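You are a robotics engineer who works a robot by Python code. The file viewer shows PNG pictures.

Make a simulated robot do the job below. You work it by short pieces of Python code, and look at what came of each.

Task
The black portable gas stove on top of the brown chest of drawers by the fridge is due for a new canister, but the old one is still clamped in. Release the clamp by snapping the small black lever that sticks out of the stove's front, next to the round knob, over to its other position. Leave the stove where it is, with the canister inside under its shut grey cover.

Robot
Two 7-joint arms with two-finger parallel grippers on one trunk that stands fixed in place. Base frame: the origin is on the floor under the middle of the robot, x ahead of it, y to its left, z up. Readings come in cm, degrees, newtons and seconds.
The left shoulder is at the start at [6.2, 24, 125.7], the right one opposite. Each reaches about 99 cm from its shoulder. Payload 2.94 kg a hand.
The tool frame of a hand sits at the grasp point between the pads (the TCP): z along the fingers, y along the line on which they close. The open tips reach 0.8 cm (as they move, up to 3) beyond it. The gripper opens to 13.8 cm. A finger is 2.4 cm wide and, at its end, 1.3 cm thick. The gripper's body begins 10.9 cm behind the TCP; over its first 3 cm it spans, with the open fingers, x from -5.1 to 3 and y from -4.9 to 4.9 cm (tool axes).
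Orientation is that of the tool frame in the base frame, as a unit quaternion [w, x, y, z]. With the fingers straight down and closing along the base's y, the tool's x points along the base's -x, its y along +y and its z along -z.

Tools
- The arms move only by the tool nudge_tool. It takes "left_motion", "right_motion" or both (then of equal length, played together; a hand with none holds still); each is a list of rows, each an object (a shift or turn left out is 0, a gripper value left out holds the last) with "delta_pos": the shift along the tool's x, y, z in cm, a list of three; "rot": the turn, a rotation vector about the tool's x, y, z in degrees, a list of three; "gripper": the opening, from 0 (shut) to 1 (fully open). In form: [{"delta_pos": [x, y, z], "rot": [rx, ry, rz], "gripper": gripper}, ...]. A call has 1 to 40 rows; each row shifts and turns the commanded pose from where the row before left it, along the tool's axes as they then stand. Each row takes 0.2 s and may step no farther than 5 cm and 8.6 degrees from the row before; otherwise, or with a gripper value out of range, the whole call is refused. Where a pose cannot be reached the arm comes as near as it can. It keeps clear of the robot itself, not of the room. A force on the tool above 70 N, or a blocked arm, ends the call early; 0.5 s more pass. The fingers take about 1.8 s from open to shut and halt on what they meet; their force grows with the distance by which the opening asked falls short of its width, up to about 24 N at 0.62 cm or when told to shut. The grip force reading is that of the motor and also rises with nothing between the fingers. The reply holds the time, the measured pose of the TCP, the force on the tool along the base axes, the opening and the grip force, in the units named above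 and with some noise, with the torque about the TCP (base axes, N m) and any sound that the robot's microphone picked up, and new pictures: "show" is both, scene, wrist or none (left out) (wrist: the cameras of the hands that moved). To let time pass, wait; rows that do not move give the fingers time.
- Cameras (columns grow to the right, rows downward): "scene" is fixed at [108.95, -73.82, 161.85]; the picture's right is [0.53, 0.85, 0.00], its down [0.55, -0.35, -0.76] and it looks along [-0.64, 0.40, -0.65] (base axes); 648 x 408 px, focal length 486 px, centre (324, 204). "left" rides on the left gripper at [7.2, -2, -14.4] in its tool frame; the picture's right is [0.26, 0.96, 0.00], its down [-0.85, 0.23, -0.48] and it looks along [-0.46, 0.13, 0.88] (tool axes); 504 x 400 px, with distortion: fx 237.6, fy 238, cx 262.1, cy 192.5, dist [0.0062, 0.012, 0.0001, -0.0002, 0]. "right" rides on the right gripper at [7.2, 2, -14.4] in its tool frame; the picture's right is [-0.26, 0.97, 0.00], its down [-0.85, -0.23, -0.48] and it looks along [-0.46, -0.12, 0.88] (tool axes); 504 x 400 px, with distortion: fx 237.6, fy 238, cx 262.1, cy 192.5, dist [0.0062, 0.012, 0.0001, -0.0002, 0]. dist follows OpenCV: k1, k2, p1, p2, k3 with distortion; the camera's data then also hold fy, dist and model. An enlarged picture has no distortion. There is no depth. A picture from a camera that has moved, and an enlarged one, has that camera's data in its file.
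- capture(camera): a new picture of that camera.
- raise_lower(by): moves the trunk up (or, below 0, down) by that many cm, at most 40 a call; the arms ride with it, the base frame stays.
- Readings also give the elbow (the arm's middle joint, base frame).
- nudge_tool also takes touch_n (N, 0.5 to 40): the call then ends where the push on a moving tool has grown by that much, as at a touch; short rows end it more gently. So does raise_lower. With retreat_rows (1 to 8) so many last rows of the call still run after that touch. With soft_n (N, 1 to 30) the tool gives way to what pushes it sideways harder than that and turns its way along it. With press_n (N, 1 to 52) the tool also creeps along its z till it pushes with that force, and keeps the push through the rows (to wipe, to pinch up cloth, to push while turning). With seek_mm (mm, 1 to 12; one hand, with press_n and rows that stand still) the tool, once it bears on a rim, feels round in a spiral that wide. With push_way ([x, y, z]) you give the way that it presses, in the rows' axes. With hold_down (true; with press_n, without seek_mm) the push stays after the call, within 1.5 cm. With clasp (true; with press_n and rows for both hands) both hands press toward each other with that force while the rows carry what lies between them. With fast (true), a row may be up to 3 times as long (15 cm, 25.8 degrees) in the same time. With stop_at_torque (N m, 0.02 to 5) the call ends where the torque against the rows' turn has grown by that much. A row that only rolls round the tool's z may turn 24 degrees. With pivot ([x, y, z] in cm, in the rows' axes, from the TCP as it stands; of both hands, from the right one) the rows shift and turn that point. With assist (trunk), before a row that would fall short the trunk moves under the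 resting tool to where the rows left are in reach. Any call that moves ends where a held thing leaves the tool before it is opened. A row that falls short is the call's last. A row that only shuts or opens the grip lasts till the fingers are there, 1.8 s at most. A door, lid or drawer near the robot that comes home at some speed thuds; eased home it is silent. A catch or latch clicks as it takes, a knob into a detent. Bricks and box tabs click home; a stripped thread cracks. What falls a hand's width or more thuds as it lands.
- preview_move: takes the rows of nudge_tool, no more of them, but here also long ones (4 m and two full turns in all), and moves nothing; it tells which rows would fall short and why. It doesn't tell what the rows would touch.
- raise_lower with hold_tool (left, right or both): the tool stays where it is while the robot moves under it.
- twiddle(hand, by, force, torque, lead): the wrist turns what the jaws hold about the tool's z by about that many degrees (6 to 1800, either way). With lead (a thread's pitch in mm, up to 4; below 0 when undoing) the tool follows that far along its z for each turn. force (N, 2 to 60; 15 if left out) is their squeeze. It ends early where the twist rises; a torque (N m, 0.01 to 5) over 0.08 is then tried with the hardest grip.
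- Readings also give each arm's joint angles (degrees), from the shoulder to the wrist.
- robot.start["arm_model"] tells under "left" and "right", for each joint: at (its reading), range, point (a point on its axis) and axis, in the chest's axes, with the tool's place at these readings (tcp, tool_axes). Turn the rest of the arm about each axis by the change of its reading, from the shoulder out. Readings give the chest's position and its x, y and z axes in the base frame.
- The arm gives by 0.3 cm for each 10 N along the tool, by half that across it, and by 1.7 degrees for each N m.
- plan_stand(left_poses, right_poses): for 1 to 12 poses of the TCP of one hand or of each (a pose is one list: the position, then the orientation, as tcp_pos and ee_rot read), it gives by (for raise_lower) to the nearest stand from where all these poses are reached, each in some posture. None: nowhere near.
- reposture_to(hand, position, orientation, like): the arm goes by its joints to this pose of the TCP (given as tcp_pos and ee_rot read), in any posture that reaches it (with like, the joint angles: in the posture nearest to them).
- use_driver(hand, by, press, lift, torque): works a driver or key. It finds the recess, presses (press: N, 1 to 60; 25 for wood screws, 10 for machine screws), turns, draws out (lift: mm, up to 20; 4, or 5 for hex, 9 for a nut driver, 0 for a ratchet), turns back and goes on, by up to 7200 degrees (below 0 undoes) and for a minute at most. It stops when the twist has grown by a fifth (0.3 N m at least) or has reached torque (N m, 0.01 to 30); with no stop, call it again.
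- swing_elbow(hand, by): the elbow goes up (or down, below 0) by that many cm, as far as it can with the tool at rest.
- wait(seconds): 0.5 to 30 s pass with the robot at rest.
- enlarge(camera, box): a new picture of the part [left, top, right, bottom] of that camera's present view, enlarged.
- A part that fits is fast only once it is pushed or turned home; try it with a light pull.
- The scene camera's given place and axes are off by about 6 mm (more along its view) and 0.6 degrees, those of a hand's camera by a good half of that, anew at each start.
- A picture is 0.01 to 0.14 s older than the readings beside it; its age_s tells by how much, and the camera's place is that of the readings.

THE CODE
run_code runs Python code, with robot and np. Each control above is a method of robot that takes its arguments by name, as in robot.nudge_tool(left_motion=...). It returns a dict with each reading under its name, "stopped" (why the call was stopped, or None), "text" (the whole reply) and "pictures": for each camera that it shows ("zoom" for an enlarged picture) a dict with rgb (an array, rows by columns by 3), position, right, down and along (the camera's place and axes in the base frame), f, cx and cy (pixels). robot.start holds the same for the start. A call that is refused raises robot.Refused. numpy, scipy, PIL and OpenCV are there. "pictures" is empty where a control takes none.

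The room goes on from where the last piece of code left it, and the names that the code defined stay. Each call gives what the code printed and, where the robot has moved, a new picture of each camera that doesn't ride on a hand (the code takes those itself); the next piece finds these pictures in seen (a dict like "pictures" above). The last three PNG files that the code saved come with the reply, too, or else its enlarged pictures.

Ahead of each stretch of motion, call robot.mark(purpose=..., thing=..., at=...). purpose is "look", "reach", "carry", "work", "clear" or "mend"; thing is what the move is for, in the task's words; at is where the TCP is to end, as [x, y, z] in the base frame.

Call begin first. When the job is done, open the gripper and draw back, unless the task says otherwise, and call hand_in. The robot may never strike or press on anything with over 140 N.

Request:
begin()

```text
The code runs in /workdir/runs/start0.
time: 0.0
left_tcp_pos: [58.72, -6.9, 130.58]
left_ee_rot: [0.0, 0.0, 1.0, 0.0]
left_wrist_force: [-0.4, -0.4, 0.2]
left_wrist_torque: [0.0, 0.04, -0.02]
left_gripper_width: 13.81
left_grasp_force: 0.0
left_joint angles: [115.0, 22.9, -55.6, 64.2, 103.9, -115.2, 72.8]
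left_elbow: [40.38, 19.62, 140.78]
right_tcp_pos: [32.77, -39.25, 118.0]
right_ee_rot: [-0.001, 0.0, 1.0, 0.001]
right_wrist_force: [0.2, 0.2, -0.7]
right_wrist_torque: [0.0, -0.01, 0.0]
right_gripper_width: 13.81
right_grasp_force: 0.2
right_joint angles: [16.8, 99.6, 15.7, 117.5, -66.8, 110.0, -143.1]
right_elbow: [9.42, -61.19, 130.75]
trunk travel left (down, up): [-40.0, 33.4]
chest position: [2.04, -0.18, 122.83]
chest axes: [[0.9984, 0.0, -0.0566], [0.0, 1.0, 0.0004], [0.0566, -0.0004, 0.9984]]
at 0 s; pictures: scene
```

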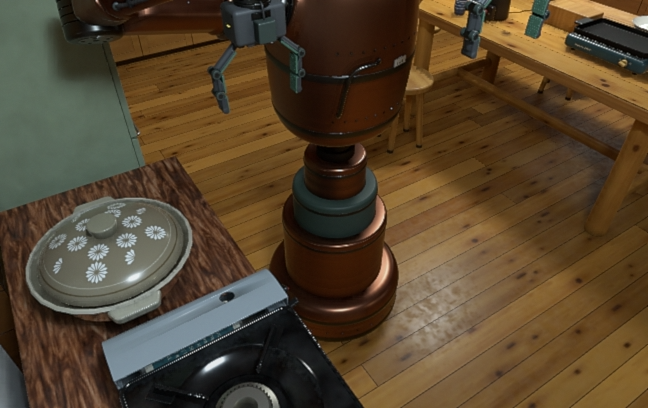

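```python
from PIL import Image
import numpy as np
print(robot.start.keys())
def save(p,name,scale=1):
    im=Image.fromarray(p['rgb'])
    if scale!=1: im=im.resize((int(im.width*scale),int(im.height*scale)),Image.LANCZOS)
    im.save(name)
P={}
for c in ['scene','left','right']:
    r=robot.capture(camera=c)
    P[c]=r['pictures'][c]
    print({k:v for k,v in P[c].items() if k!='rgb'})
    save(P[c],c+'.png',2)
print(robot.start['arm_model'])
```

```text
dict_keys(['stopped', 'text', 'time', 'left_tcp_pos', 'left_ee_rot', 'left_wrist_force', 'left_wrist_torque', 'left_gripper_width', 'left_grasp_force', 'left_joint angles', 'left_elbow', 'right_tcp_pos', 'right_ee_rot', 'right_wrist_force', 'right_wrist_torque', 'right_gripper_width', 'right_grasp_force', 'right_joint angles', 'right_elbow', 'trunk travel left (down, up)', 'chest position', 'chest axes', 'pictures', 'arm_model'])
{'position': array([108.95, -73.82, 161.85]), 'right': array([0.5313, 0.8472, 0.    ]), 'down': array([ 0.5512, -0.3457, -0.7594]), 'along': array([-0.6433,  0.4035, -0.6506]), 'f': 485.8, 'cx': 324.0, 'cy': 204.0, 'age_s': 0.019}
{'position': array([ 51.51,  -8.85, 144.84]), 'right': array([-2.630e-01,  9.648e-01, -3.000e-04]), 'down': array([0.8494, 0.2317, 0.4742]), 'along': array([ 0.4576,  0.1245, -0.8804]), 'f': 237.6, 'cx': 262.1, 'cy': 192.5, 'fy': 238.0, 'dist': array([ 0.0062,  0.012 ,  0.0001, -0.0002,  0.    ]), 'model': 'radial', 'age_s': 0.037}
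{'position': array([ 25.36, -37.29, 132.29]), 'right': array([2.606e-01, 9.655e-01, 5.000e-04]), 'down': array([ 0.8491, -0.2294,  0.4757]), 'along': array([ 0.4594, -0.1235, -0.8795]), 'f': 237.6, 'cx': 262.1, 'cy': 192.5, 'fy': 238.0, 'dist': array([ 0.0062,  0.012 ,  0.0001, -0.0002,  0.    ]), 'model': 'radial', 'age_s': 0.013}
{'left': {'at': [115.03, 22.93, -55.61, 64.21, 103.89, -115.17, 72.76], 'range': [[-66.0, 170.0], [-23.0, 147.0], [-147.0, 147.0], [2.0, 144.0], [-164.0, 164.0], [-115.0, 115.0], [-172.0, 172.0]], 'point': [[1.96, 17.55, 0.0], [3.94, 24.03, 2.97], [14.06, 23.7, 7.82], [37.17, 19.96, 20.03], [42.67, 11.62, 25.75], [54.65, -6.74, 36.44], [54.96, -6.74, 30.95]], 'axis': [[0.0001, -0.9555, -0.2951], [-0.4234, -0.2674, 0.8656], [-0.9014, 0.0286, -0.4321], [0.4007, -0.3234, -0.8572], [-0.2442, 0.8641, -0.4402], [-0.9534, -0.2968, -0.0536], [-0.0563, 0.0005, 0.9984]], 'slides': [False, False, False, False, False, False, False], 'tcp': [56.1, -6.75, 10.78], 'tool_axes': [[-0.9984, -0.0004, -0.0563], [-0.0004, 1.0, -0.0005], [0.0563, -0.0005, -0.9984]]}, 'right': {'at': [16.83, 99.64, 15.69, 117.5, -66.83, 109.97, -143.1], 'range': [[-66.0, 170.0], [-23.0, 147.0], [-147.0, 147.0], [2.0, 144.0], [-164.0, 164.0], [-115.0, 115.0], [-172.0, 172.0]], 'point': [[1.96, -17.44, 0.02], [2.59, -24.81, 0.11], [3.02, -35.86, 2.05], [6.69, -61.26, 8.25], [16.11, -57.59, 13.74], [29.36, -39.08, 22.52], [29.67, -39.09, 17.02]], 'axis': [[-0.0001, -0.9552, 0.2959], [-0.9571, -0.0857, -0.2769], [0.038, -0.9842, 0.1732], [-0.5354, 0.1263, 0.8351], [0.7308, 0.5649, 0.3832], [-0.5998, 0.7994, -0.0344], [0.0565, -0.0005, -0.9984]], 'slides': [False, False, False, False, False, False, False], 'tcp': [30.81, -39.1, -3.14], 'tool_axes': [[-0.9984, -0.0004, -0.0565], [-0.0004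, 1.0, -0.0006], [0.0565, -0.0005, -0.9984]]}}
at 0 s; pictures: scene.png, left.png, right.png
```

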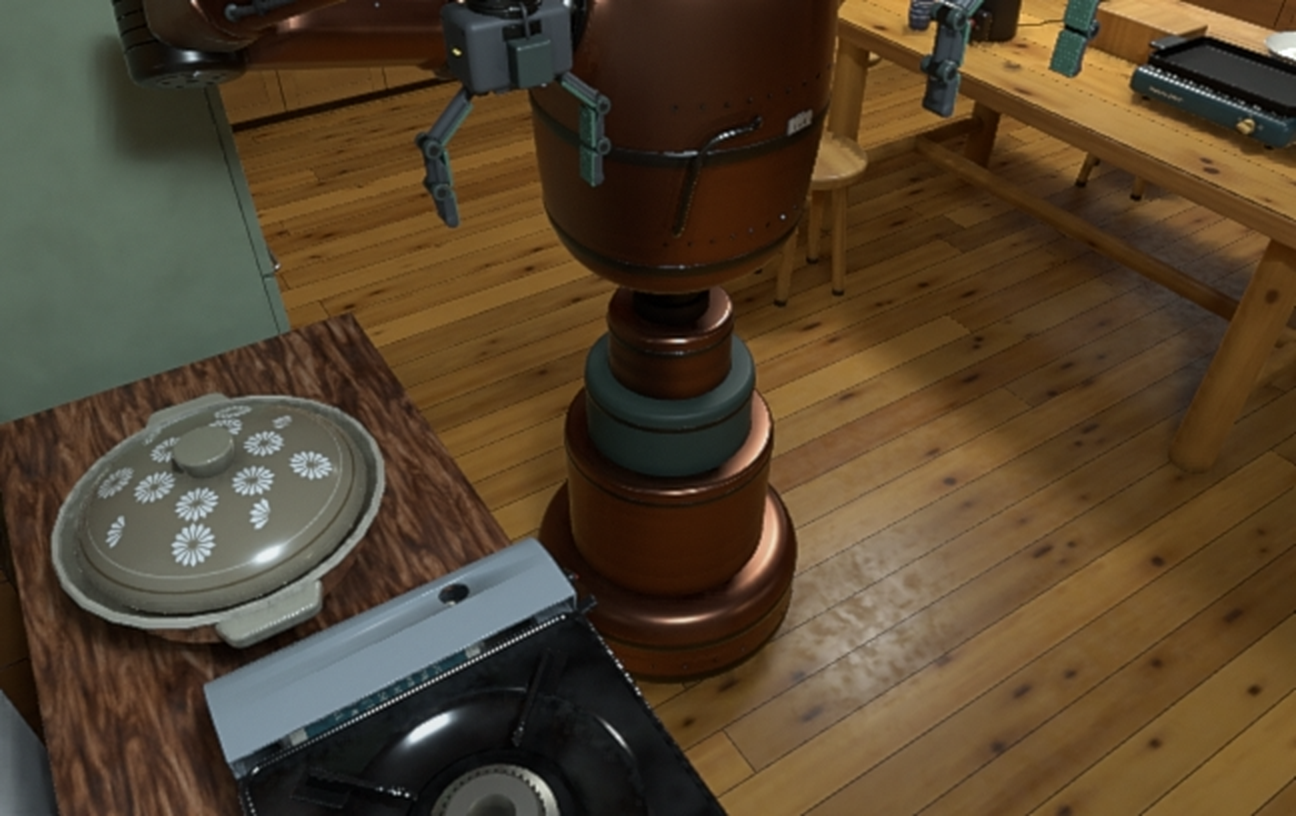

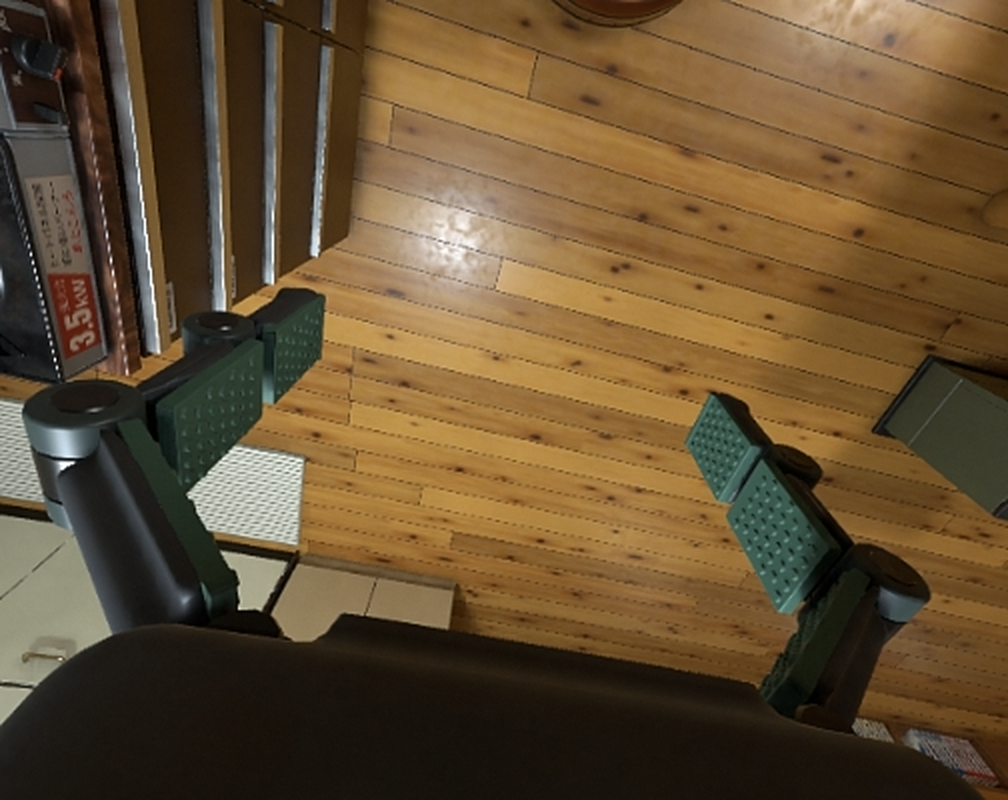

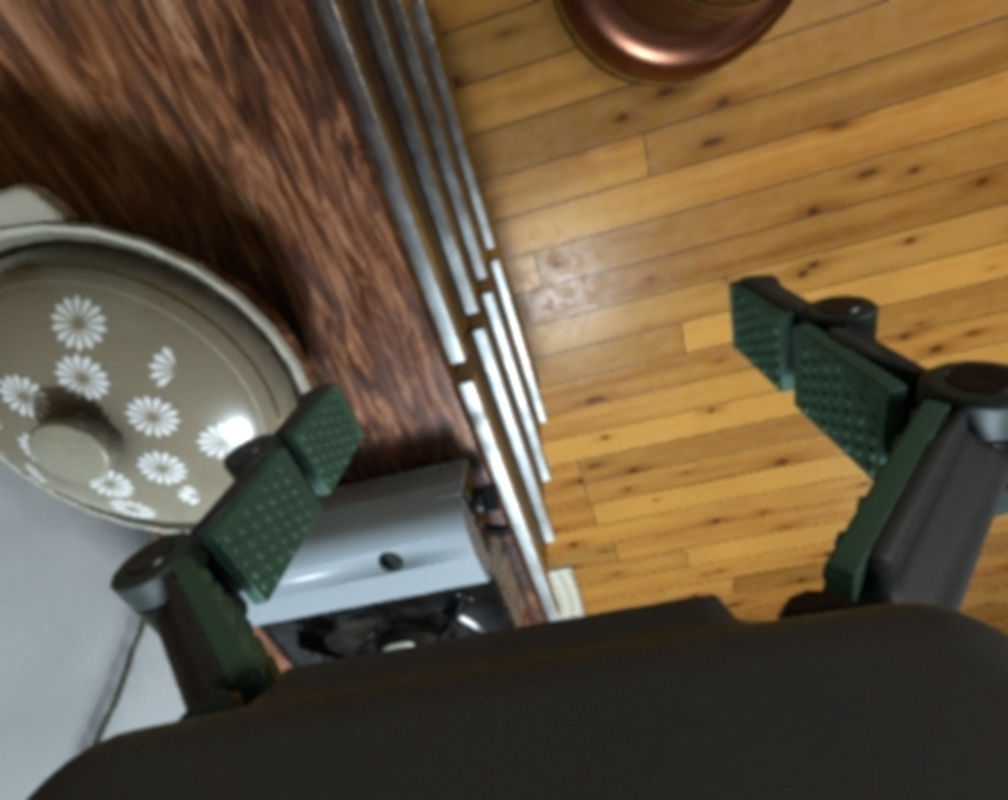

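```python
Z={}
for c,b in [('left',[0,0,80,80]),('scene',[250,260,330,330]),('right',[210,215,280,285])]:
    r=robot.enlarge(camera=c,box=b)
    Z[c]=r['pictures']['zoom']
    print({k:v for k,v in Z[c].items() if k!='rgb'},Z[c]['rgb'].shape)
    save(Z[c],'z_'+c+'.png',1.5)
```

```text
{'position': array([ 51.51,  -8.85, 144.84]), 'right': array([-2.630e-01,  9.648e-01, -3.000e-04]), 'down': array([0.8494, 0.2317, 0.4742]), 'along': array([ 0.4576,  0.1245, -0.8804]), 'f': 1194.1, 'cx': 1319.8, 'cy': 943.0, 'age_s': 0.037} (396, 504, 3)
{'position': array([108.95, -73.82, 161.85]), 'right': array([0.5313, 0.8472, 0.    ]), 'down': array([ 0.5512, -0.3457, -0.7594]), 'along': array([-0.6433,  0.4035, -0.6506]), 'f': 2831.3, 'cx': 522.2, 'cy': -326.4, 'age_s': 0.019} (408, 648, 3)
{'position': array([ 25.36, -37.29, 132.29]), 'right': array([2.606e-01, 9.655e-01, 5.000e-04]), 'down': array([ 0.8491, -0.2294,  0.4757]), 'along': array([ 0.4594, -0.1235, -0.8795]), 'f': 1346.2, 'cx': 348.9, 'cy': -127.2, 'age_s': 0.013} (396, 504, 3)
at 0 s; pictures: z_left.png, z_scene.png, z_right.png
```

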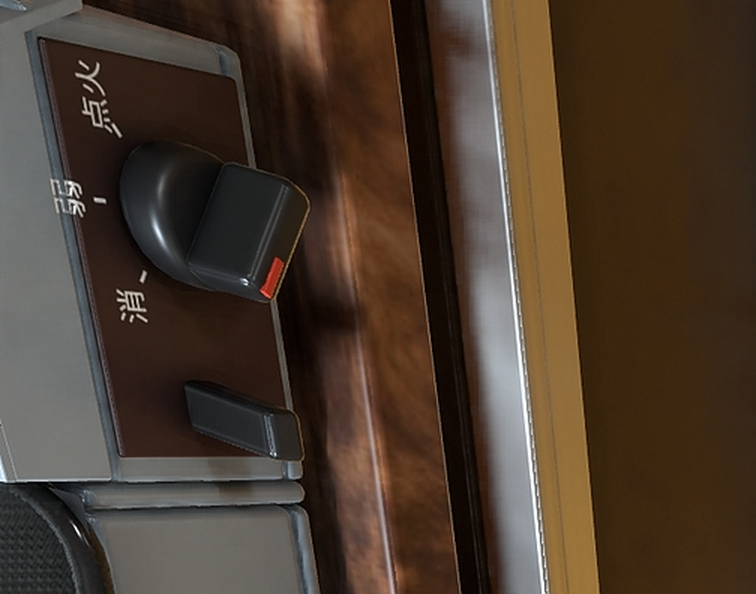

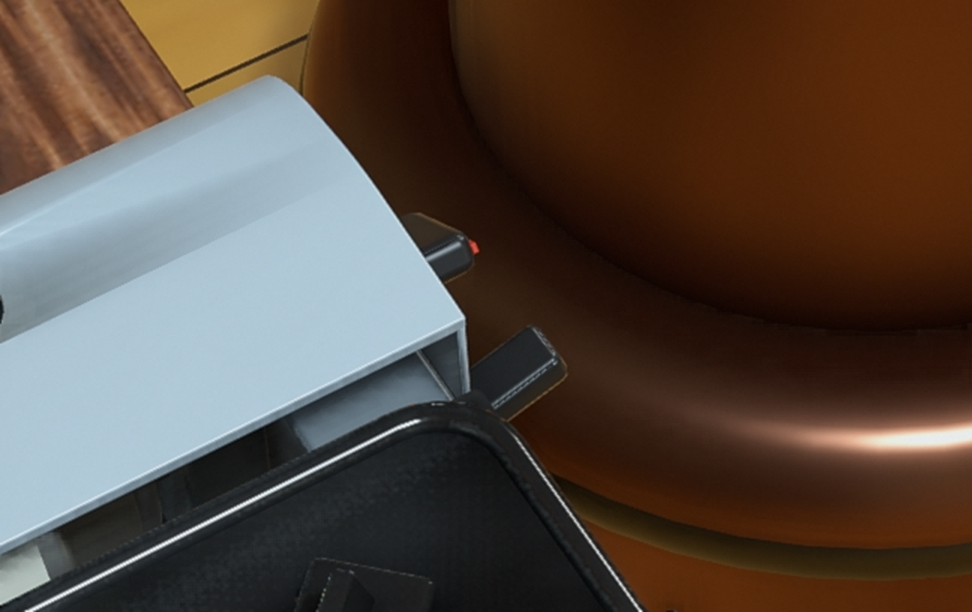

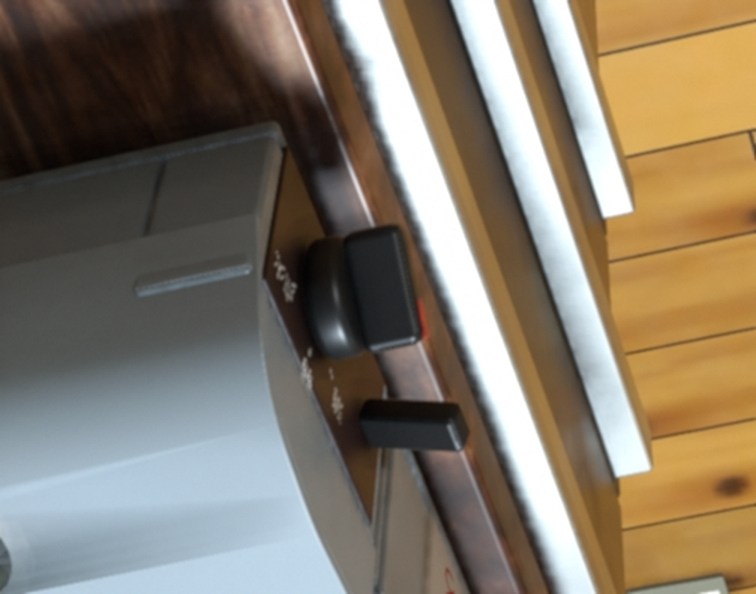

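```python
Z2={}
for c,b in [('left',[6,40,46,72]),('scene',[276,284,308,312]),('right',[234,250,264,274])]:
    r=robot.enlarge(camera=c,box=b)
    Z2[c]=r['pictures']['zoom']
    print({k:v for k,v in Z2[c].items() if k!='rgb'},Z2[c]['rgb'].shape)
    im=Z2[c]['rgb'].astype(float)/255
    Image.fromarray((im**0.6*255).astype(np.uint8)).resize((im.shape[1]*2,im.shape[0]*2),Image.LANCZOS).save('z2_'+c+'.png')
```

```text
{'position': array([ 51.51,  -8.85, 144.84]), 'right': array([-2.630e-01,  9.648e-01, -3.000e-04]), 'down': array([0.8494, 0.2317, 0.4742]), 'along': array([ 0.4576,  0.1245, -0.8804]), 'f': 2952.5, 'cx': 3106.9, 'cy': 1847.5, 'age_s': 0.037} (396, 504, 3)
{'position': array([108.95, -73.82, 161.85]), 'right': array([0.5313, 0.8472, 0.    ]), 'down': array([ 0.5512, -0.3457, -0.7594]), 'along': array([-0.6433,  0.4035, -0.6506]), 'f': 7078.1, 'cx': 790.3, 'cy': -1165.7, 'age_s': 0.019} (408, 648, 3)
{'position': array([ 25.36, -37.29, 132.29]), 'right': array([2.606e-01, 9.655e-01, 5.000e-04]), 'down': array([ 0.8491, -0.2294,  0.4757]), 'along': array([ 0.4594, -0.1235, -0.8795]), 'f': 3647.8, 'cx': 452.9, 'cy': -866.5, 'age_s': 0.013} (396, 504, 3)
at 0 s; pictures: z2_left.png, z2_scene.png, z2_right.png
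```

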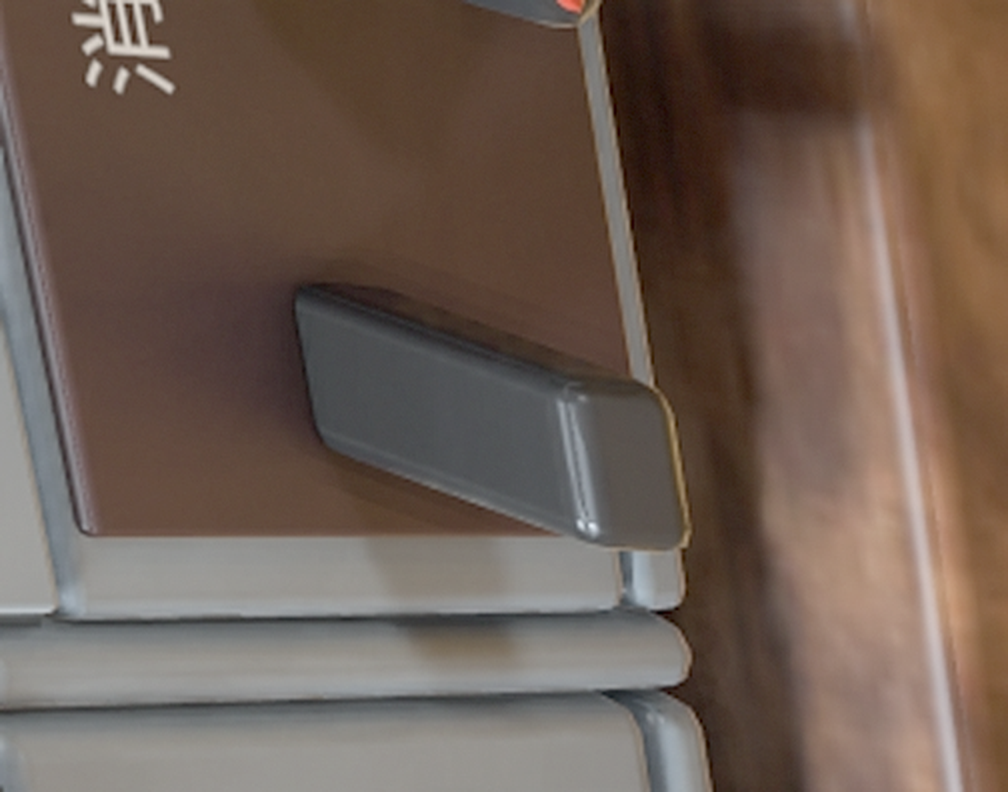

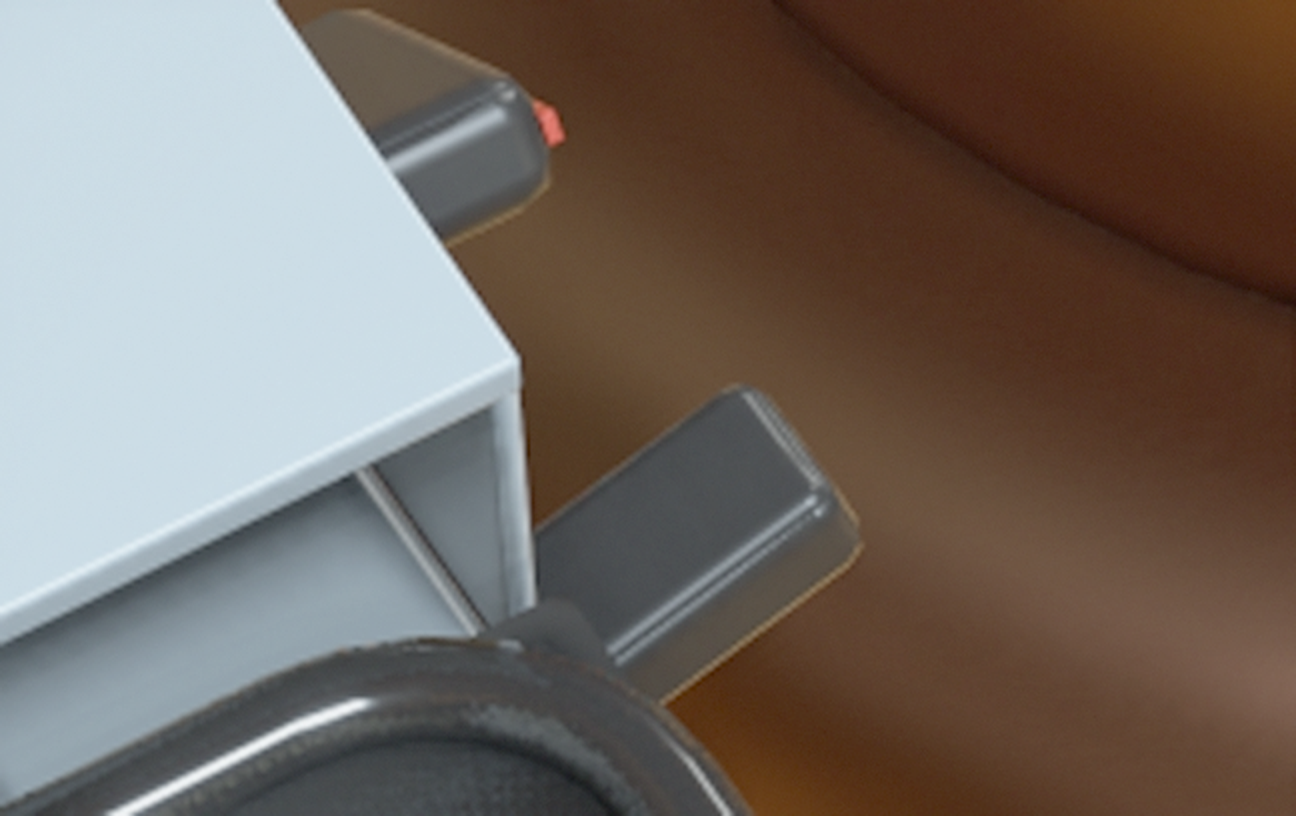

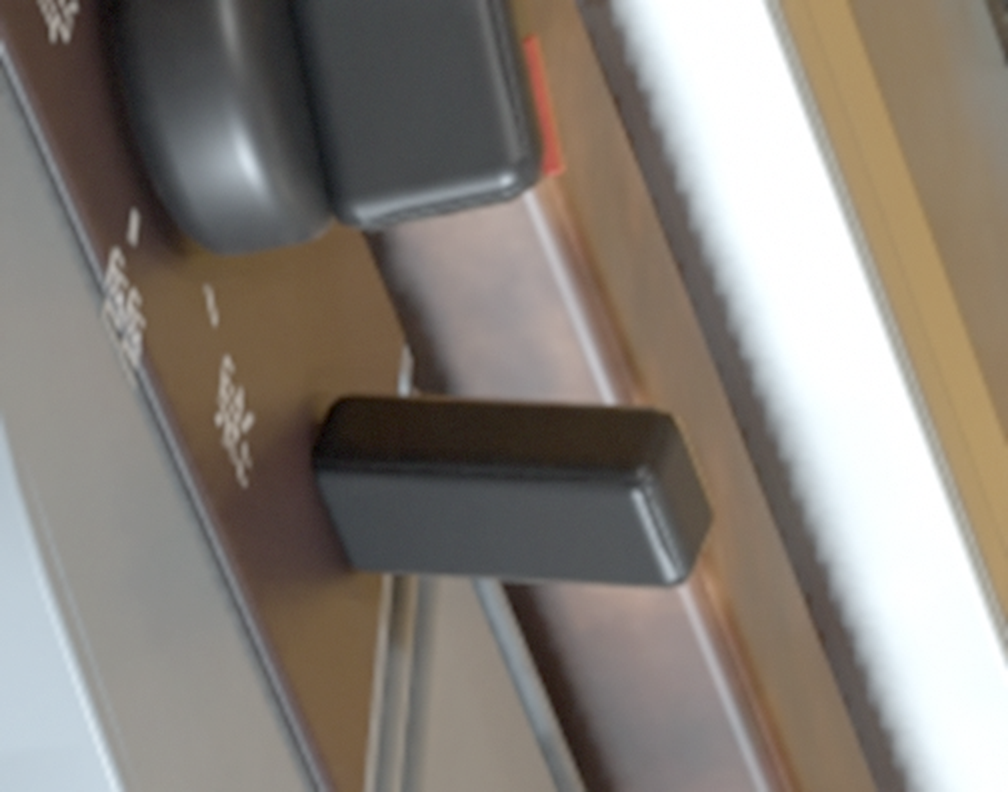

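```python
def ray(p,u,v):
    d=np.array(p['along'])+(u-p['cx'])/p['f']*np.array(p['right'])+(v-p['cy'])/p.get('fy',p['f'])*np.array(p['down'])
    return np.array(p['position'],float),d/np.linalg.norm(d)
def tri(rs):
    A=np.zeros((3,3));b=np.zeros(3)
    for o,d in rs:
        M=np.eye(3)-np.outer(d,d);A+=M;b+=M@o
    x=np.linalg.solve(A,b)
    return x,[round(float(np.linalg.norm(np.cross(x-o,d))),2) for o,d in rs]
def proj(p,X):
    q=np.array(X)-p['position'];z=q@p['along']
    return np.array([p['cx']+p['f']*(q@p['right'])/z,p['cy']+p.get('fy',p['f'])*(q@p['down'])/z])
np.set_printoptions(precision=2,suppress=True)
def T(ZZ,s,**k):
    return tri([ray(ZZ[c],u/s,v/s) for c,(u,v) in k.items()])
print('tip top -x',T(Z2,2,left=(570,388),scene=(745,388),right=(645,470)))
print('tip top +x',T(Z2,2,left=(590,535),scene=(822,495),right=(680,578)))
print('tip bot -x',T(Z2,2,left=(660,390),right=(672,412)))
print('tip bot +x',T(Z2,2,left=(688,542),scene=(862,542),right=(711,520)))
print('root top -x',T(Z2,2,left=(297,292),right=(315,462)))
print('root top +x',T(Z2,2,left=(323,445),right=(352,568)))
print('tip top -x LR',T(Z2,2,left=(570,388),right=(645,470)))
print('tip top +x LR',T(Z2,2,left=(590,535),right=(680,578)))
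print('red',T(Z,1.5,left=(268,292),scene=(474,247),right=(424,336)))
print('panel top -x',T(Z,1.5,left=(40,38),right=(266,278)))
print('panel bot -x',T(Z,1.5,left=(236,78),right=(286,148)))
print('panel top +x',T(Z,1.5,left=(120,457),right=(371,522)))
```

```text
tip top -x (array([ 61.41, -49.29,  94.83]), [0.27, 0.49, 0.41])
tip top +x (array([ 62.4 , -49.3 ,  94.89]), [0.28, 0.51, 0.39])
tip bot -x (array([ 61.51, -48.84,  94.34]), [0.2, 0.2])
tip bot +x (array([ 62.42, -49.08,  94.33]), [0.24, 0.49, 0.37])
root top -x (array([ 61.58, -51.53,  94.08]), [0.22, 0.22])
root top +x (array([ 62.63, -51.57,  94.07]), [0.2, 0.2])
tip top -x LR (array([ 61.56, -49.06,  94.83]), [0.23, 0.23])
tip top +x LR (array([ 62.56, -49.08,  94.87]), [0.21, 0.21])
red (array([ 58.81, -49.2 ,  94.51]), [0.26, 0.48, 0.35])
panel top -x (array([ 54.91, -51.61,  96.09]), [0.23, 0.23])
panel bot -x (array([ 54.89, -51.61,  91.16]), [0.18, 0.18])
panel top +x (array([ 63.28, -51.63,  96.06]), [0.25, 0.25])
at 0 s; pictures: none, as the robot has not moved
```

```python
from scipy.spatial.transform import Rotation as Rot, Slerp
def q2R(q): return Rot.from_quat([q[1],q[2],q[3],q[0]])
def rows_from(p0,R0,poses,grip=None):
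    rows=[];p=np.array(p0,float);R=R0
    for i,(pp,RR) in enumerate(poses):
        row={'delta_pos':[float(a) for a in R.inv().apply(np.array(pp)-p)],'rot':[float(a) for a in np.degrees((R.inv()*RR).as_rotvec())]}
        if grip is not None: row['gripper']=float(grip[i] if hasattr(grip,'__len__') else grip)
        rows.append(row);p=np.array(pp,float);R=RR
    return rows
# cover front corner (scene) on the plane y=-51.6 / x
o,d=ray(Z2['scene'],518/2,357/2); 
for y in (-51.5,-51.9): print('cover corner',o+d*(y-o[1])/d[1])
print('pot knob',tri([ray(P['scene'],203/2,447/2),ray(P['right'],68/2,452/2)]))
o,d=ray(P['scene'],383/2,480/2); print('pot rim',o+d*(98-o[2])/d[2])
print('knob +x edge',T(Z,1.5,left=(200,288),right=(350,356)))
s=robot.start
p0=np.array(s['right_tcp_pos']);R0=q2R(s['right_ee_rot'])
Rg=Rot.from_matrix(np.array([[0,1,0],[1,0,0],[0,0,-1]]).T)
hover=np.array([62.1,-48.8,105.0])
N=16
sl=Slerp([0,1],Rot.concatenate([R0,Rg]))
poses=[]
for i in range(1,N+1):
    t=i/N; u=0.5*t+0.5*(3*t*t-2*t**3)
    c=np.array([56,-46,116.0])
    poses.append(((1-u)**2*p0+2*u*(1-u)*c+u*u*hover,sl(u)))
rows=rows_from(p0,R0,poses,0.0)
print(max(np.linalg.norm(r['rot']) for r in rows),max(np.linalg.norm(r['delta_pos']) for r in rows))
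print(robot.preview_move(right_motion=rows+[{'delta_pos':[0,0,10]}])['text'])
```

```text
cover corner [ 61.87 -51.5   97.16]
cover corner [ 62.71 -51.9   98.32]
pot knob (array([ 36.48, -73.73, 104.84]), [0.08, 0.08])
pot rim [ 41.44 -60.56  98.  ]
knob +x edge (array([ 59.44, -51.04,  94.  ]), [0.07, 0.07])
7.009286268221255 2.846817319221561
right hand would fall short: row 16, 17 (row 16: joint 1, 2 at its end (1 is at the shoulder); short by 0.8 cm and 2.0 degrees; another posture of the arm reaches the last pose; with assist the robot looks for a place from which the rows are in reach)
at 0 s; pictures: scene
```

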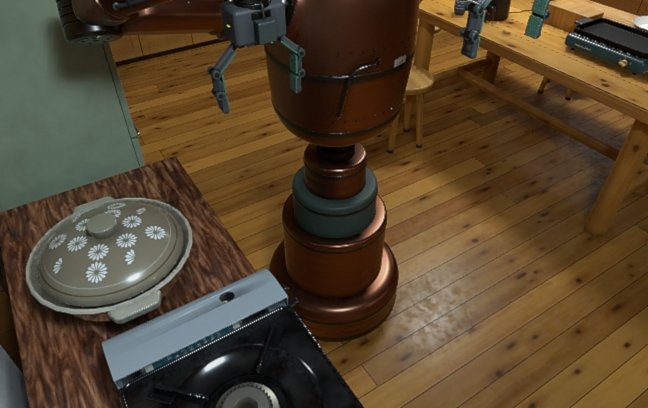

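```python
from scipy.optimize import least_squares
AM=robot.start['arm_model']
Cp=np.array(s['chest position']);CA=np.array(s['chest axes']).T
def fk(q,hand='right',Cp=Cp,CA=CA):
    m=AM[hand];R=np.eye(3);t=np.zeros(3);pts=[]
    for i in range(7):
        a=np.array(m['axis'][i]);a/=np.linalg.norm(a);p=np.array(m['point'][i])
        pts.append(Cp+CA@(R@p+t))
        Ri=Rot.from_rotvec(a*np.radians(q[i]-m['at'][i])).as_matrix()
        t=R@(p-Ri@p)+t;R=R@Ri
    return Cp+CA@(R@np.array(m['tcp'])+t),Rot.from_matrix(CA@R@np.array(m['tool_axes']).T),pts
q0=np.array(s['right_joint angles'])
print(fk(q0)[0],fk(q0)[2][3])
def ik(p,R,q,hand='right',w=0.01):
    rg=np.array(AM[hand]['range'])
    def f(x):
        a,b,_=fk(x,hand)
        return np.r_[a-p,np.degrees((b*R.inv()).as_rotvec())*0.5,w*(x-q)]
    r=least_squares(f,np.clip(q,rg[:,0]+.01,rg[:,1]-.01),bounds=(rg[:,0],rg[:,1]))
    return r.x,np.linalg.norm(r.fun[:6])
q=q0
for pp,RR in poses+[(hover-[0,0,5],Rg),(hover-[0,0,10],Rg)]:
    q,e=ik(pp,RR,q);print(pp,q,round(e,2),fk(q)[2][3])
```

```text
[ 32.6  -39.27 117.92] [  9.19 -61.45 130.64]
[ 34.46 -39.74 117.84] [  17.12  104.97   10.3   114.71  -65.54  104.32 -144.11] 0.01 [  8.51 -60.73 133.72]
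[ 36.55 -40.36 117.6 ] [  10.7   113.72    8.69  111.38  -61.86   95.38 -146.18] 0.02 [  7.5  -58.94 138.57]
[ 38.93 -41.06 117.26] [   2.35  120.72    9.86  107.36  -58.11   88.43 -146.83] 0.01 [  7.93 -56.89 142.25]
[ 41.5  -41.83 116.82] [  -5.34  126.16   11.31  102.92  -54.54   83.31 -146.15] 0.01 [  9.32 -54.98 144.73]
[ 44.15 -42.63 116.24] [ -12.41  130.74   12.61   98.2   -50.93   79.35 -144.57] 0.01 [ 11.24 -53.22 146.38]
[ 46.78 -43.44 115.54] [ -18.91  134.77   13.69   93.35  -47.24   76.28 -142.29] 0.0 [ 13.44 -51.61 147.37]
[ 49.33 -44.24 114.71] [ -24.9   138.37   14.52   88.49  -43.5    73.9  -139.46] 0.0 [ 15.74 -50.17 147.8 ]
[ 51.72 -45.01 113.75] [ -30.4   141.6    15.11   83.74  -39.8    72.1  -136.19] 0.0 [ 18.01 -48.88 147.77]
[ 53.9  -45.73 112.68] [ -35.44  144.48   15.49   79.22  -36.2    70.74 -132.58] 0.0 [ 20.17 -47.76 147.38]
[ 55.84 -46.39 111.53] [ -40.05  147.     15.76   74.99  -32.84   69.74 -128.69] 0.0 [ 22.15 -46.82 146.71]
[ 57.51 -46.98 110.32] [ -46.2   147.     21.17   70.28  -34.13   70.69 -122.4 ] 0.01 [ 23.68 -47.14 144.98]
[ 58.92 -47.5  109.1 ] [ -52.04  147.     26.77   65.96  -35.92   71.69 -116.32] 0.01 [ 24.96 -47.47 143.22]
[ 60.06 -47.94 107.9 ] [ -57.48  147.     32.49   62.13  -38.15   72.7  -110.61] 0.01 [ 25.99 -47.8  141.49]
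[ 60.95 -48.3  106.78] [ -62.45  147.     38.19   58.84  -40.73   73.7  -105.44] 0.01 [ 26.8  -48.12 139.87]
[ 61.63 -48.59 105.8 ] [ -66.    147.     42.29   56.8   -42.71   74.03 -101.12] 0.13 [ 27.28 -48.36 138.69]
[ 62.1 -48.8 105. ] [-66.   147.    41.04  57.46 -41.85  72.21 -98.18] 0.61 [ 27.26 -48.41 138.64]
[ 62.1 -48.8 100. ] [-66.   147.    35.02  63.39 -38.55  62.92 -98.46] 1.73 [ 27.15 -48.65 138.44]
[ 62.1 -48.8  95. ] [-66.   147.    29.62  69.26 -35.71  53.44 -99.15] 3.35 [ 27.03 -48.87 138.28]
at 0 s; pictures: none, as the robot has not moved
```

```python
rng=np.random.default_rng(0)
rg=np.array(AM['right']['range'])
sol=[]
for k in range(60):
    qs=np.clip(q0+rng.normal(0,45,7),rg[:,0]+1,rg[:,1]-1)
    q,e=ik(hover-[0,0,5],Rg,qs,w=0.002)
    if e<0.1: sol.append(q)
sol.sort(key=lambda q:np.abs(q-q0).max())
for q in sol[:25]: print(q.round(0),fk(q)[2][3].round(0))
def mkpath(Rg,hover,c,N=16):
    sl=Slerp([0,1],Rot.concatenate([R0,Rg]));poses=[]
    for i in range(1,N+1):
        t=i/N; u=0.5*t+0.5*(3*t*t-2*t**3)
        poses.append(((1-u)**2*p0+2*u*(1-u)*np.array(c)+u*u*hover,sl(u)))
    return poses
for ax,ay in [(0,0),(-15,0),(-25,0),(0,-15),(0,-25),(-15,-15),(-25,-15)]:
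    Rt=Rot.from_euler('xy',[ax,ay],degrees=True)*Rg
    for c in ([56,-46,116],[50,-44,110]):
        ps=mkpath(Rt,hover,c)
        ps2=ps+[(hover-[0,0,k*2.5],Rt) for k in range(1,5)]
        print(ax,ay,Rt.apply([0,0,1]),c,robot.preview_move(right_motion=rows_from(p0,R0,ps2,0))['text'][:200])
```

```text
[  53.   62.  -21.   64. -115.  108.  -88.] [ 29. -53. 116.]
[  51.   59.  -13.   65. -122.  112.  -90.] [ 29. -53. 114.]
[  51.   59.  -13.   65. -122.  112.  -90.] [ 29. -53. 114.]
[  53.   63.  -22.   64. -114.  107.  -88.] [ 29. -54. 117.]
[  54.   64.  -24.   64. -112.  106.  -88.] [ 29. -54. 117.]
[  51.   58.  -12.   65. -122.  112.  -90.] [ 29. -52. 114.]
[  55.   65.  -27.   64. -110.  105.  -87.] [ 29. -54. 118.]
[  55.   65.  -27.   64. -110.  105.  -87.] [ 29. -54. 118.]
[  55.   65.  -28.   64. -109.  104.  -87.] [ 29. -54. 118.]
[  55.   66.  -29.   64. -108.  104.  -87.] [ 29. -54. 118.]
[  56.   67.  -32.   64. -106.  103.  -86.] [ 28. -54. 119.]
[  57.   67.  -33.   64. -106.  102.  -86.] [ 28. -54. 119.]
[  57.   67.  -33.   64. -105.  102.  -86.] [ 28. -54. 119.]
[  57.   68.  -34.   64. -104.  102.  -86.] [ 28. -55. 120.]
[  58.   68.  -37.   64. -103.  100.  -86.] [ 28. -55. 120.]
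[  58.   68.  -37.   64. -102.  100.  -86.] [ 28. -55. 120.]
[  58.   69.  -38.   64. -102.  100.  -86.] [ 28. -55. 120.]
[ 61.  70. -43.  64. -99.  98. -85.] [ 28. -55. 121.]
[ 61.  70. -44.  64. -98.  97. -85.] [ 28. -55. 122.]
[  50.   55.   -7.   66. -128.  115.  -92.] [ 30. -52. 113.]
[  50.   55.   -7.   66. -128.  115.  -92.] [ 30. -52. 113.]
[  50.   55.   -7.   66. -128.  115.  -92.] [ 30. -52. 113.]
[  50.   55.   -7.   66. -128.  115.  -92.] [ 30. -52. 113.]
[  50.   55.   -7.   66. -128.  115.  -92.] [ 30. -52. 113.]
[  50.   55.   -7.   66. -128.  115.  -92.] [ 30. -52. 113.]
0 0 [ 0.  0. -1.] [56, -46, 116] right hand would fall short: row 16, 17, 18, 19, 20 (row 16: joint 1, 2 at its end (1 is at the shoulder); short by 0.8 cm and 2.0 degrees; another posture of the arm reaches the last pose; with assis
0 0 [ 0.  0. -1.] [50, -44, 110] right hand would fall short: row 16, 17, 18, 19, 20 (row 16: joint 1, 2 at its end (1 is at the shoulder); short by 0.6 cm and 2.0 degrees; another posture of the arm reaches the last pose; with assis
-15 0 [ 0.   -0.26 -0.97] [56, -46, 116] right hand would fall short: row 15, 16, 17, 18, 19, 20 (row 15: joint 1, 2 at its end (1 is at the shoulder); short by 0.6 cm and 2.0 degrees; another posture of the arm reaches the last pose; with a
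-15 0 [ 0.   -0.26 -0.97] [50, -44, 110] right hand would fall short: row 16, 17, 18, 19, 20 (row 16: joint 1, 2 at its end (1 is at the shoulder); short by 1.2 cm and 3.0 degrees; another posture of the arm reaches the last pose; with assis
-25 0 [ 0.   -0.42 -0.91] [56, -46, 116] right hand would fall short: row 14, 15, 16, 17, 18, 19, 20 (row 14: joint 1, 2 at its end (1 is at the shoulder); short by 0.3 cm and 1.0 degrees; another posture of the arm reaches the last pose; wi
-25 0 [ 0.   -0.42 -0.91] [50, -44, 110] right hand would fall short: row 15, 16, 17, 18, 19, 20 (row 15: joint 1, 2 at its end (1 is at the shoulder); short by 1.3 cm and 4.0 degrees; another posture of the arm reaches the last pose; with a
0 -15 [ 0.26  0.   -0.97] [56, -46, 116] every row is in reach
0 -15 [ 0.26  0.   -0.97] [50, -44, 110] every row is in reach
0 -25 [ 0.42  0.   -0.91] [56, -46, 116] every row is in reach
0 -25 [ 0.42  0.   -0.91] [50, -44, 110] every row is in reach
-15 -15 [ 0.25 -0.26 -0.93] [56, -46, 116] every row is in reach
-15 -15 [ 0.25 -0.26 -0.93] [50, -44, 110] every row is in reach
-25 -15 [ 0.23 -0.42 -0.88] [56, -46, 116] right hand would fall short: row 19, 20 (row 19: joint 1, 2 at its end (1 is at the shoulder); short by 1.7 cm and 0.0 degrees; another posture of the arm reaches the last pose; with assist the robot 
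-25 -15 [ 0.23 -0.42 -0.88] [50, -44, 110] right hand would fall short: row 19, 20 (row 19: joint 1, 2 at its end (1 is at the shoulder); short by 1.7 cm and 0.0 degrees; another posture of the arm reaches the last pose; with assist the robot
at 0 s; pictures: scene
```

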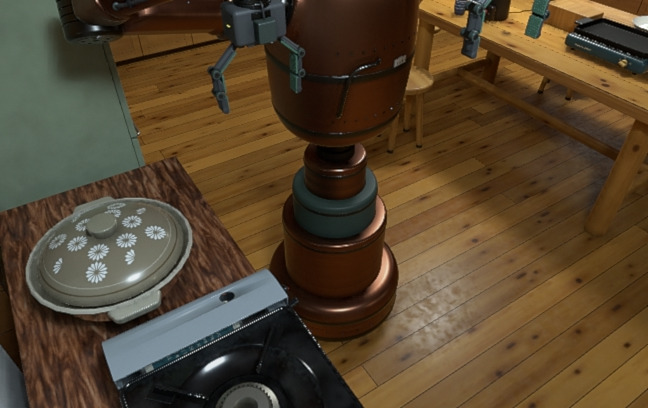

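```python
hover=np.array([62.1,-48.8,110.0])
qh,e=ik(hover,Rg,np.array([60,72,-42,66,-98,104,-86.]),w=0.002);print(qh,e)
for u in np.linspace(0,1,11):
    a,b,pts=fk(q0+(qh-q0)*u);print(a,b.apply([0,0,1]),b.apply([0,1,0]),pts[3].round(0))
q=qh
for z in (107,104,101,98,95):
    q,e=ik(np.array([62.1,-48.8,z]),Rg,q);print(z,q,round(e,2),fk(q)[2][3])
print(Rg.as_quat())
```

```text
[ 69.7   71.17 -40.91  61.06 -99.39 107.91 -86.71] 0.00019370203081850695
[ 32.6  -39.27 117.92] [-0.  0. -1.] [-0.  1.  0.] [  9. -61. 131.]
[ 36.04 -40.81 117.8 ] [ 0.03  0.05 -1.  ] [0.18 0.98 0.05] [ 10. -62. 129.]
[ 39.4  -42.33 117.39] [ 0.05  0.09 -0.99] [0.34 0.93 0.1 ] [ 12. -62. 128.]
[ 42.67 -43.74 116.7 ] [ 0.07  0.11 -0.99] [0.49 0.86 0.13] [ 14. -61. 126.]
[ 45.86 -44.97 115.77] [ 0.07  0.13 -0.99] [0.63 0.76 0.15] [ 16. -61. 125.]
[ 48.94 -45.99 114.66] [ 0.07  0.14 -0.99] [0.74 0.65 0.15] [ 18. -60. 125.]
[ 51.91 -46.8  113.48] [ 0.07  0.14 -0.99] [0.84 0.53 0.13] [ 20. -59. 124.]
[ 54.73 -47.43 112.31] [ 0.05  0.12 -0.99] [0.91 0.41 0.1 ] [ 22. -58. 124.]
[ 57.38 -47.92 111.26] [ 0.04  0.09 -1.  ] [0.96 0.27 0.06] [ 25. -57. 124.]
[ 59.84 -48.35 110.45] [ 0.02  0.05 -1.  ] [0.99 0.14 0.03] [ 27. -56. 125.]
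[ 62.1 -48.8 110. ] [ 0.  0. -1.] [ 1. -0.  0.] [ 29. -54. 126.]
107 [ 66.53  70.99 -40.92  62.42 -99.21 105.07 -86.15] 0.0 [ 28.9  -54.47 124.2 ]
104 [ 63.6   70.6  -41.04  63.37 -99.27 102.22 -85.79] 0.0 [ 28.56 -54.71 122.88]
101 [ 60.91  69.99 -41.28  63.9  -99.54  99.39 -85.6 ] 0.0 [ 28.28 -54.84 121.58]
98 [ 58.45  69.17 -41.62  64.02 -99.98  96.59 -85.58] 0.0 [ 28.07 -54.87 120.27]
95 [  56.22   68.14  -42.04   63.73 -100.56   93.83  -85.73] 0.0 [ 27.93 -54.79 118.97]
[0.71 0.71 0.   0.  ]
at 0 s; pictures: none, as the robot has not moved
```

```python
robot.mark(purpose="reach",thing="small black lever on the stove's front",at=[62.1,-48.8,110.0])
r=robot.reposture_to(hand='right',position=[62.1,-48.8,110.0],orientation=[0,0.70711,0.70711,0],like=[float(a) for a in qh])
print(r['text'])
c=robot.capture(camera='right')['pictures']['right'];save(c,'right.png',2)
print(proj(c,[62.05,-49.07,94.85]))
u,v=proj(c,[61,-50,94.5])
H1=robot.enlarge(camera='right',box=[int(u-60),int(v-48),int(u+60),int(v+48)])['pictures']['zoom'];save(H1,'h1.png',2)
```

```text
time: 3.5
left_tcp_pos: [58.72, -6.95, 130.59]
left_ee_rot: [-0.001, 0.0, 1.0, 0.001]
left_wrist_force: [0.2, 0.2, 0.3]
left_wrist_torque: [-0.04, 0.03, 0.02]
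left_gripper_width: 13.81
left_grasp_force: 0.1
left_joint angles: [115.4, 22.8, -55.5, 63.8, 103.9, -115.4, 72.6]
left_elbow: [40.39, 19.67, 140.81]
right_tcp_pos: [62.02, -48.88, 110.09]
right_ee_rot: [0.001, 0.706, 0.709, 0.001]
right_wrist_force: [1.0, -0.3, -0.4]
right_wrist_torque: [0.02, -0.01, -0.01]
right_gripper_width: 13.81
right_grasp_force: 0.0
right_joint angles: [70.8, 72.2, -43.2, 61.4, -97.7, 107.1, -86.7]
right_elbow: [29.04, -54.04, 126.0]
trunk travel left (down, up): [-40.0, 33.4]
chest position: [2.26, -0.03, 122.6]
chest axes: [[0.9983, 0.0001, -0.0581], [0.0, 1.0, 0.0007], [0.0581, -0.0007, 0.9983]]
[263.5  134.47]
at 4 s; pictures: scene, right.png, h1.png
```

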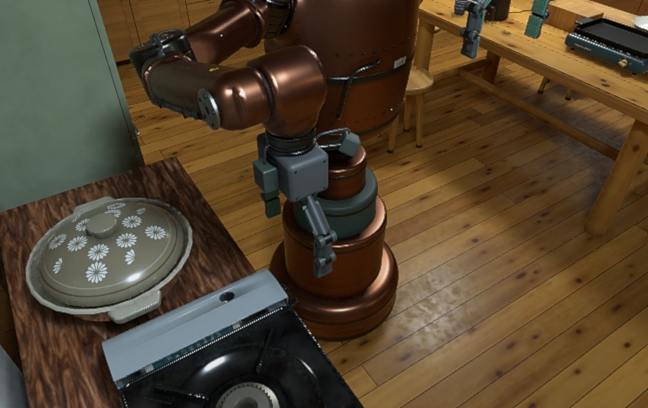

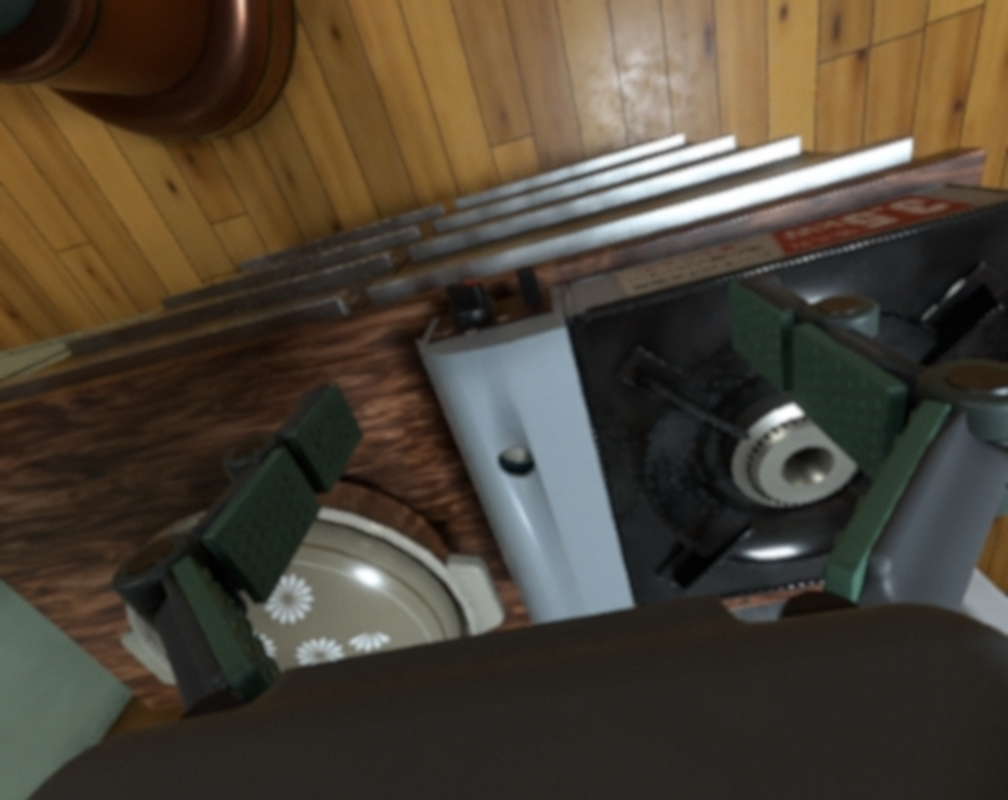

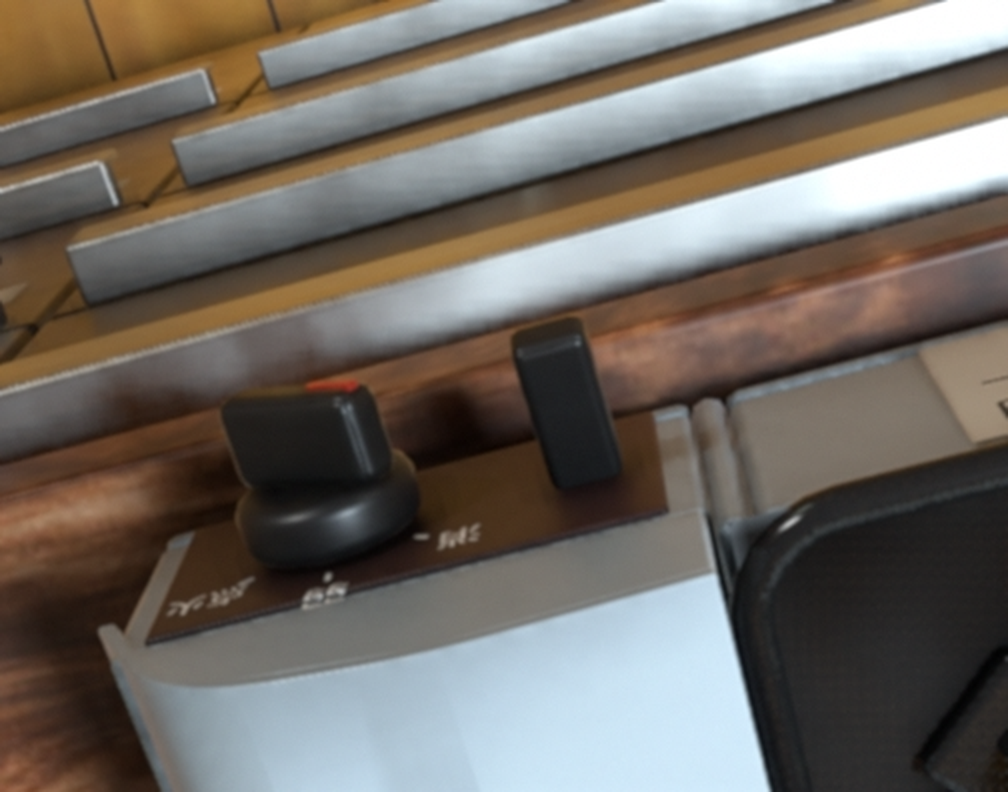

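```python
A=dict(Z2);A['h']=H1
print('tip top -x',T(A,2,left=(570,388),right=(645,470),h=(518,360)))
print('tip top +x',T(A,2,left=(590,535),right=(680,578),h=(583,344)))
print('root top -x',T(A,2,left=(297,292),right=(315,462),h=(558,490)))
print('root top +x',T(A,2,left=(323,445),right=(352,568),h=(622,476)))
print('RR tip top -x',T(A,2,right=(645,470),h=(518,360)))
print('RR tip top +x',T(A,2,right=(680,578),h=(583,344)))
print('RR root top -x',T(A,2,right=(315,462),h=(558,490)))
print('RR root top +x',T(A,2,right=(352,568),h=(622,476)))
print('cover corner',T(A,2,scene=(518,357),h=(716,572)))
print('knob +x', (lambda o,d:o+d*(93.7-o[2])/d[2])(*ray(H1,420/2,495/2)))
print('knob blade +x', (lambda o,d:o+d*(94.5-o[2])/d[2])(*ray(H1,375/2,398/2)))
```

```text
tip top -x (array([ 61.48, -49.12,  94.9 ]), [0.22, 0.29, 0.2])
tip top +x (array([ 62.49, -49.14,  94.93]), [0.2, 0.27, 0.19])
root top -x (array([ 61.48, -51.55,  94.19]), [0.22, 0.26, 0.17])
root top +x (array([ 62.52, -51.59,  94.17]), [0.2, 0.24, 0.18])
RR tip top -x (array([ 61.37, -49.09,  94.82]), [0.22, 0.22])
RR tip top +x (array([ 62.39, -49.12,  94.86]), [0.21, 0.21])
RR root top -x (array([ 61.37, -51.52,  94.12]), [0.19, 0.19])
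RR root top +x (array([ 62.42, -51.56,  94.13]), [0.18, 0.18])
cover corner (array([ 63.4 , -51.98,  98.97]), [0.24, 0.24])
knob +x [ 59.12 -51.35  93.7 ]
knob blade +x [ 59.03 -49.41  94.5 ]
at 4 s; pictures: none, as the robot has not moved
```

```python
cmd=np.array([62.1,-48.8,110.0])
tgt=np.array([62.1,-48.9,100.0])
N=11
ps=[(cmd+(tgt-cmd)*(0.4*t+0.6*(3*t*t-2*t**3)),Rg) for t in np.arange(1,N+1)/N]
rows=rows_from(cmd,Rg,ps,0.0)
print(robot.preview_move(right_motion=rows+[{'delta_pos':[0,0,6]}])['text'])
robot.mark(purpose="reach",thing="small black lever on the stove's front",at=tgt.tolist())
r=robot.nudge_tool(right_motion=rows)
cmd=tgt
print(r['text'])
def zoomat(cam,X,w):
    c=robot.capture(camera=cam)['pictures'][cam]
    u,v=proj(c,X);h=w*c['rgb'].shape[0]/c['rgb'].shape[1]
    H,W=c['rgb'].shape[:2]
    l=int(np.clip(u-w/2,0,W-w));t=int(np.clip(v-h/2,0,H-h))
    return robot.enlarge(camera=cam,box=[l,t,int(l+w),int(t+h)])['pictures']['zoom']
def saveg(p,name,sc=2,g=0.7):
    im=p['rgb'].astype(float)/255
    Image.fromarray((im**g*255).astype(np.uint8)).resize((im.shape[1]*sc,im.shape[0]*sc),Image.LANCZOS).save(name)
B={'left':zoomat('left',[61,-49.5,96.5],84),'scene':zoomat('scene',[62,-49.5,97],108),'right':zoomat('right',[61.5,-49.5,96],130)}
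for k in B: saveg(B[k],'b_'+k+'.png')
```

```text
every row is in reach
time: 6.1
left_tcp_pos: [58.74, -6.94, 130.59]
left_ee_rot: [-0.001, 0.0, 1.0, 0.001]
left_wrist_force: [-0.2, -0.6, 0.2]
left_wrist_torque: [0.03, -0.01, -0.02]
left_gripper_width: 13.81
left_grasp_force: 0.1
left_joint angles: [115.4, 22.8, -55.5, 63.8, 103.9, -115.4, 72.6]
left_elbow: [40.39, 19.67, 140.81]
right_tcp_pos: [62.13, -48.82, 100.01]
right_ee_rot: [-0.002, 0.706, 0.708, -0.001]
right_wrist_force: [0.0, -0.2, 0.2]
right_wrist_torque: [-0.04, 0.01, -0.01]
right_gripper_width: 0.0
right_grasp_force: 19.1
right_joint angles: [61.5, 70.8, -44.3, 64.0, -97.6, 97.6, -85.6]
right_elbow: [28.06, -55.0, 121.88]
right joints allow a turn about the tool's z of: [260.0, -80.0]
trunk travel left (down, up): [-40.0, 33.4]
chest position: [2.27, -0.02, 122.6]
chest axes: [[0.9983, 0.0, -0.0582], [0.0, 1.0, 0.0007], [0.0582, -0.0007, 0.9983]]
at 6 s; pictures: scene, b_left.png, b_scene.png, b_right.png
```

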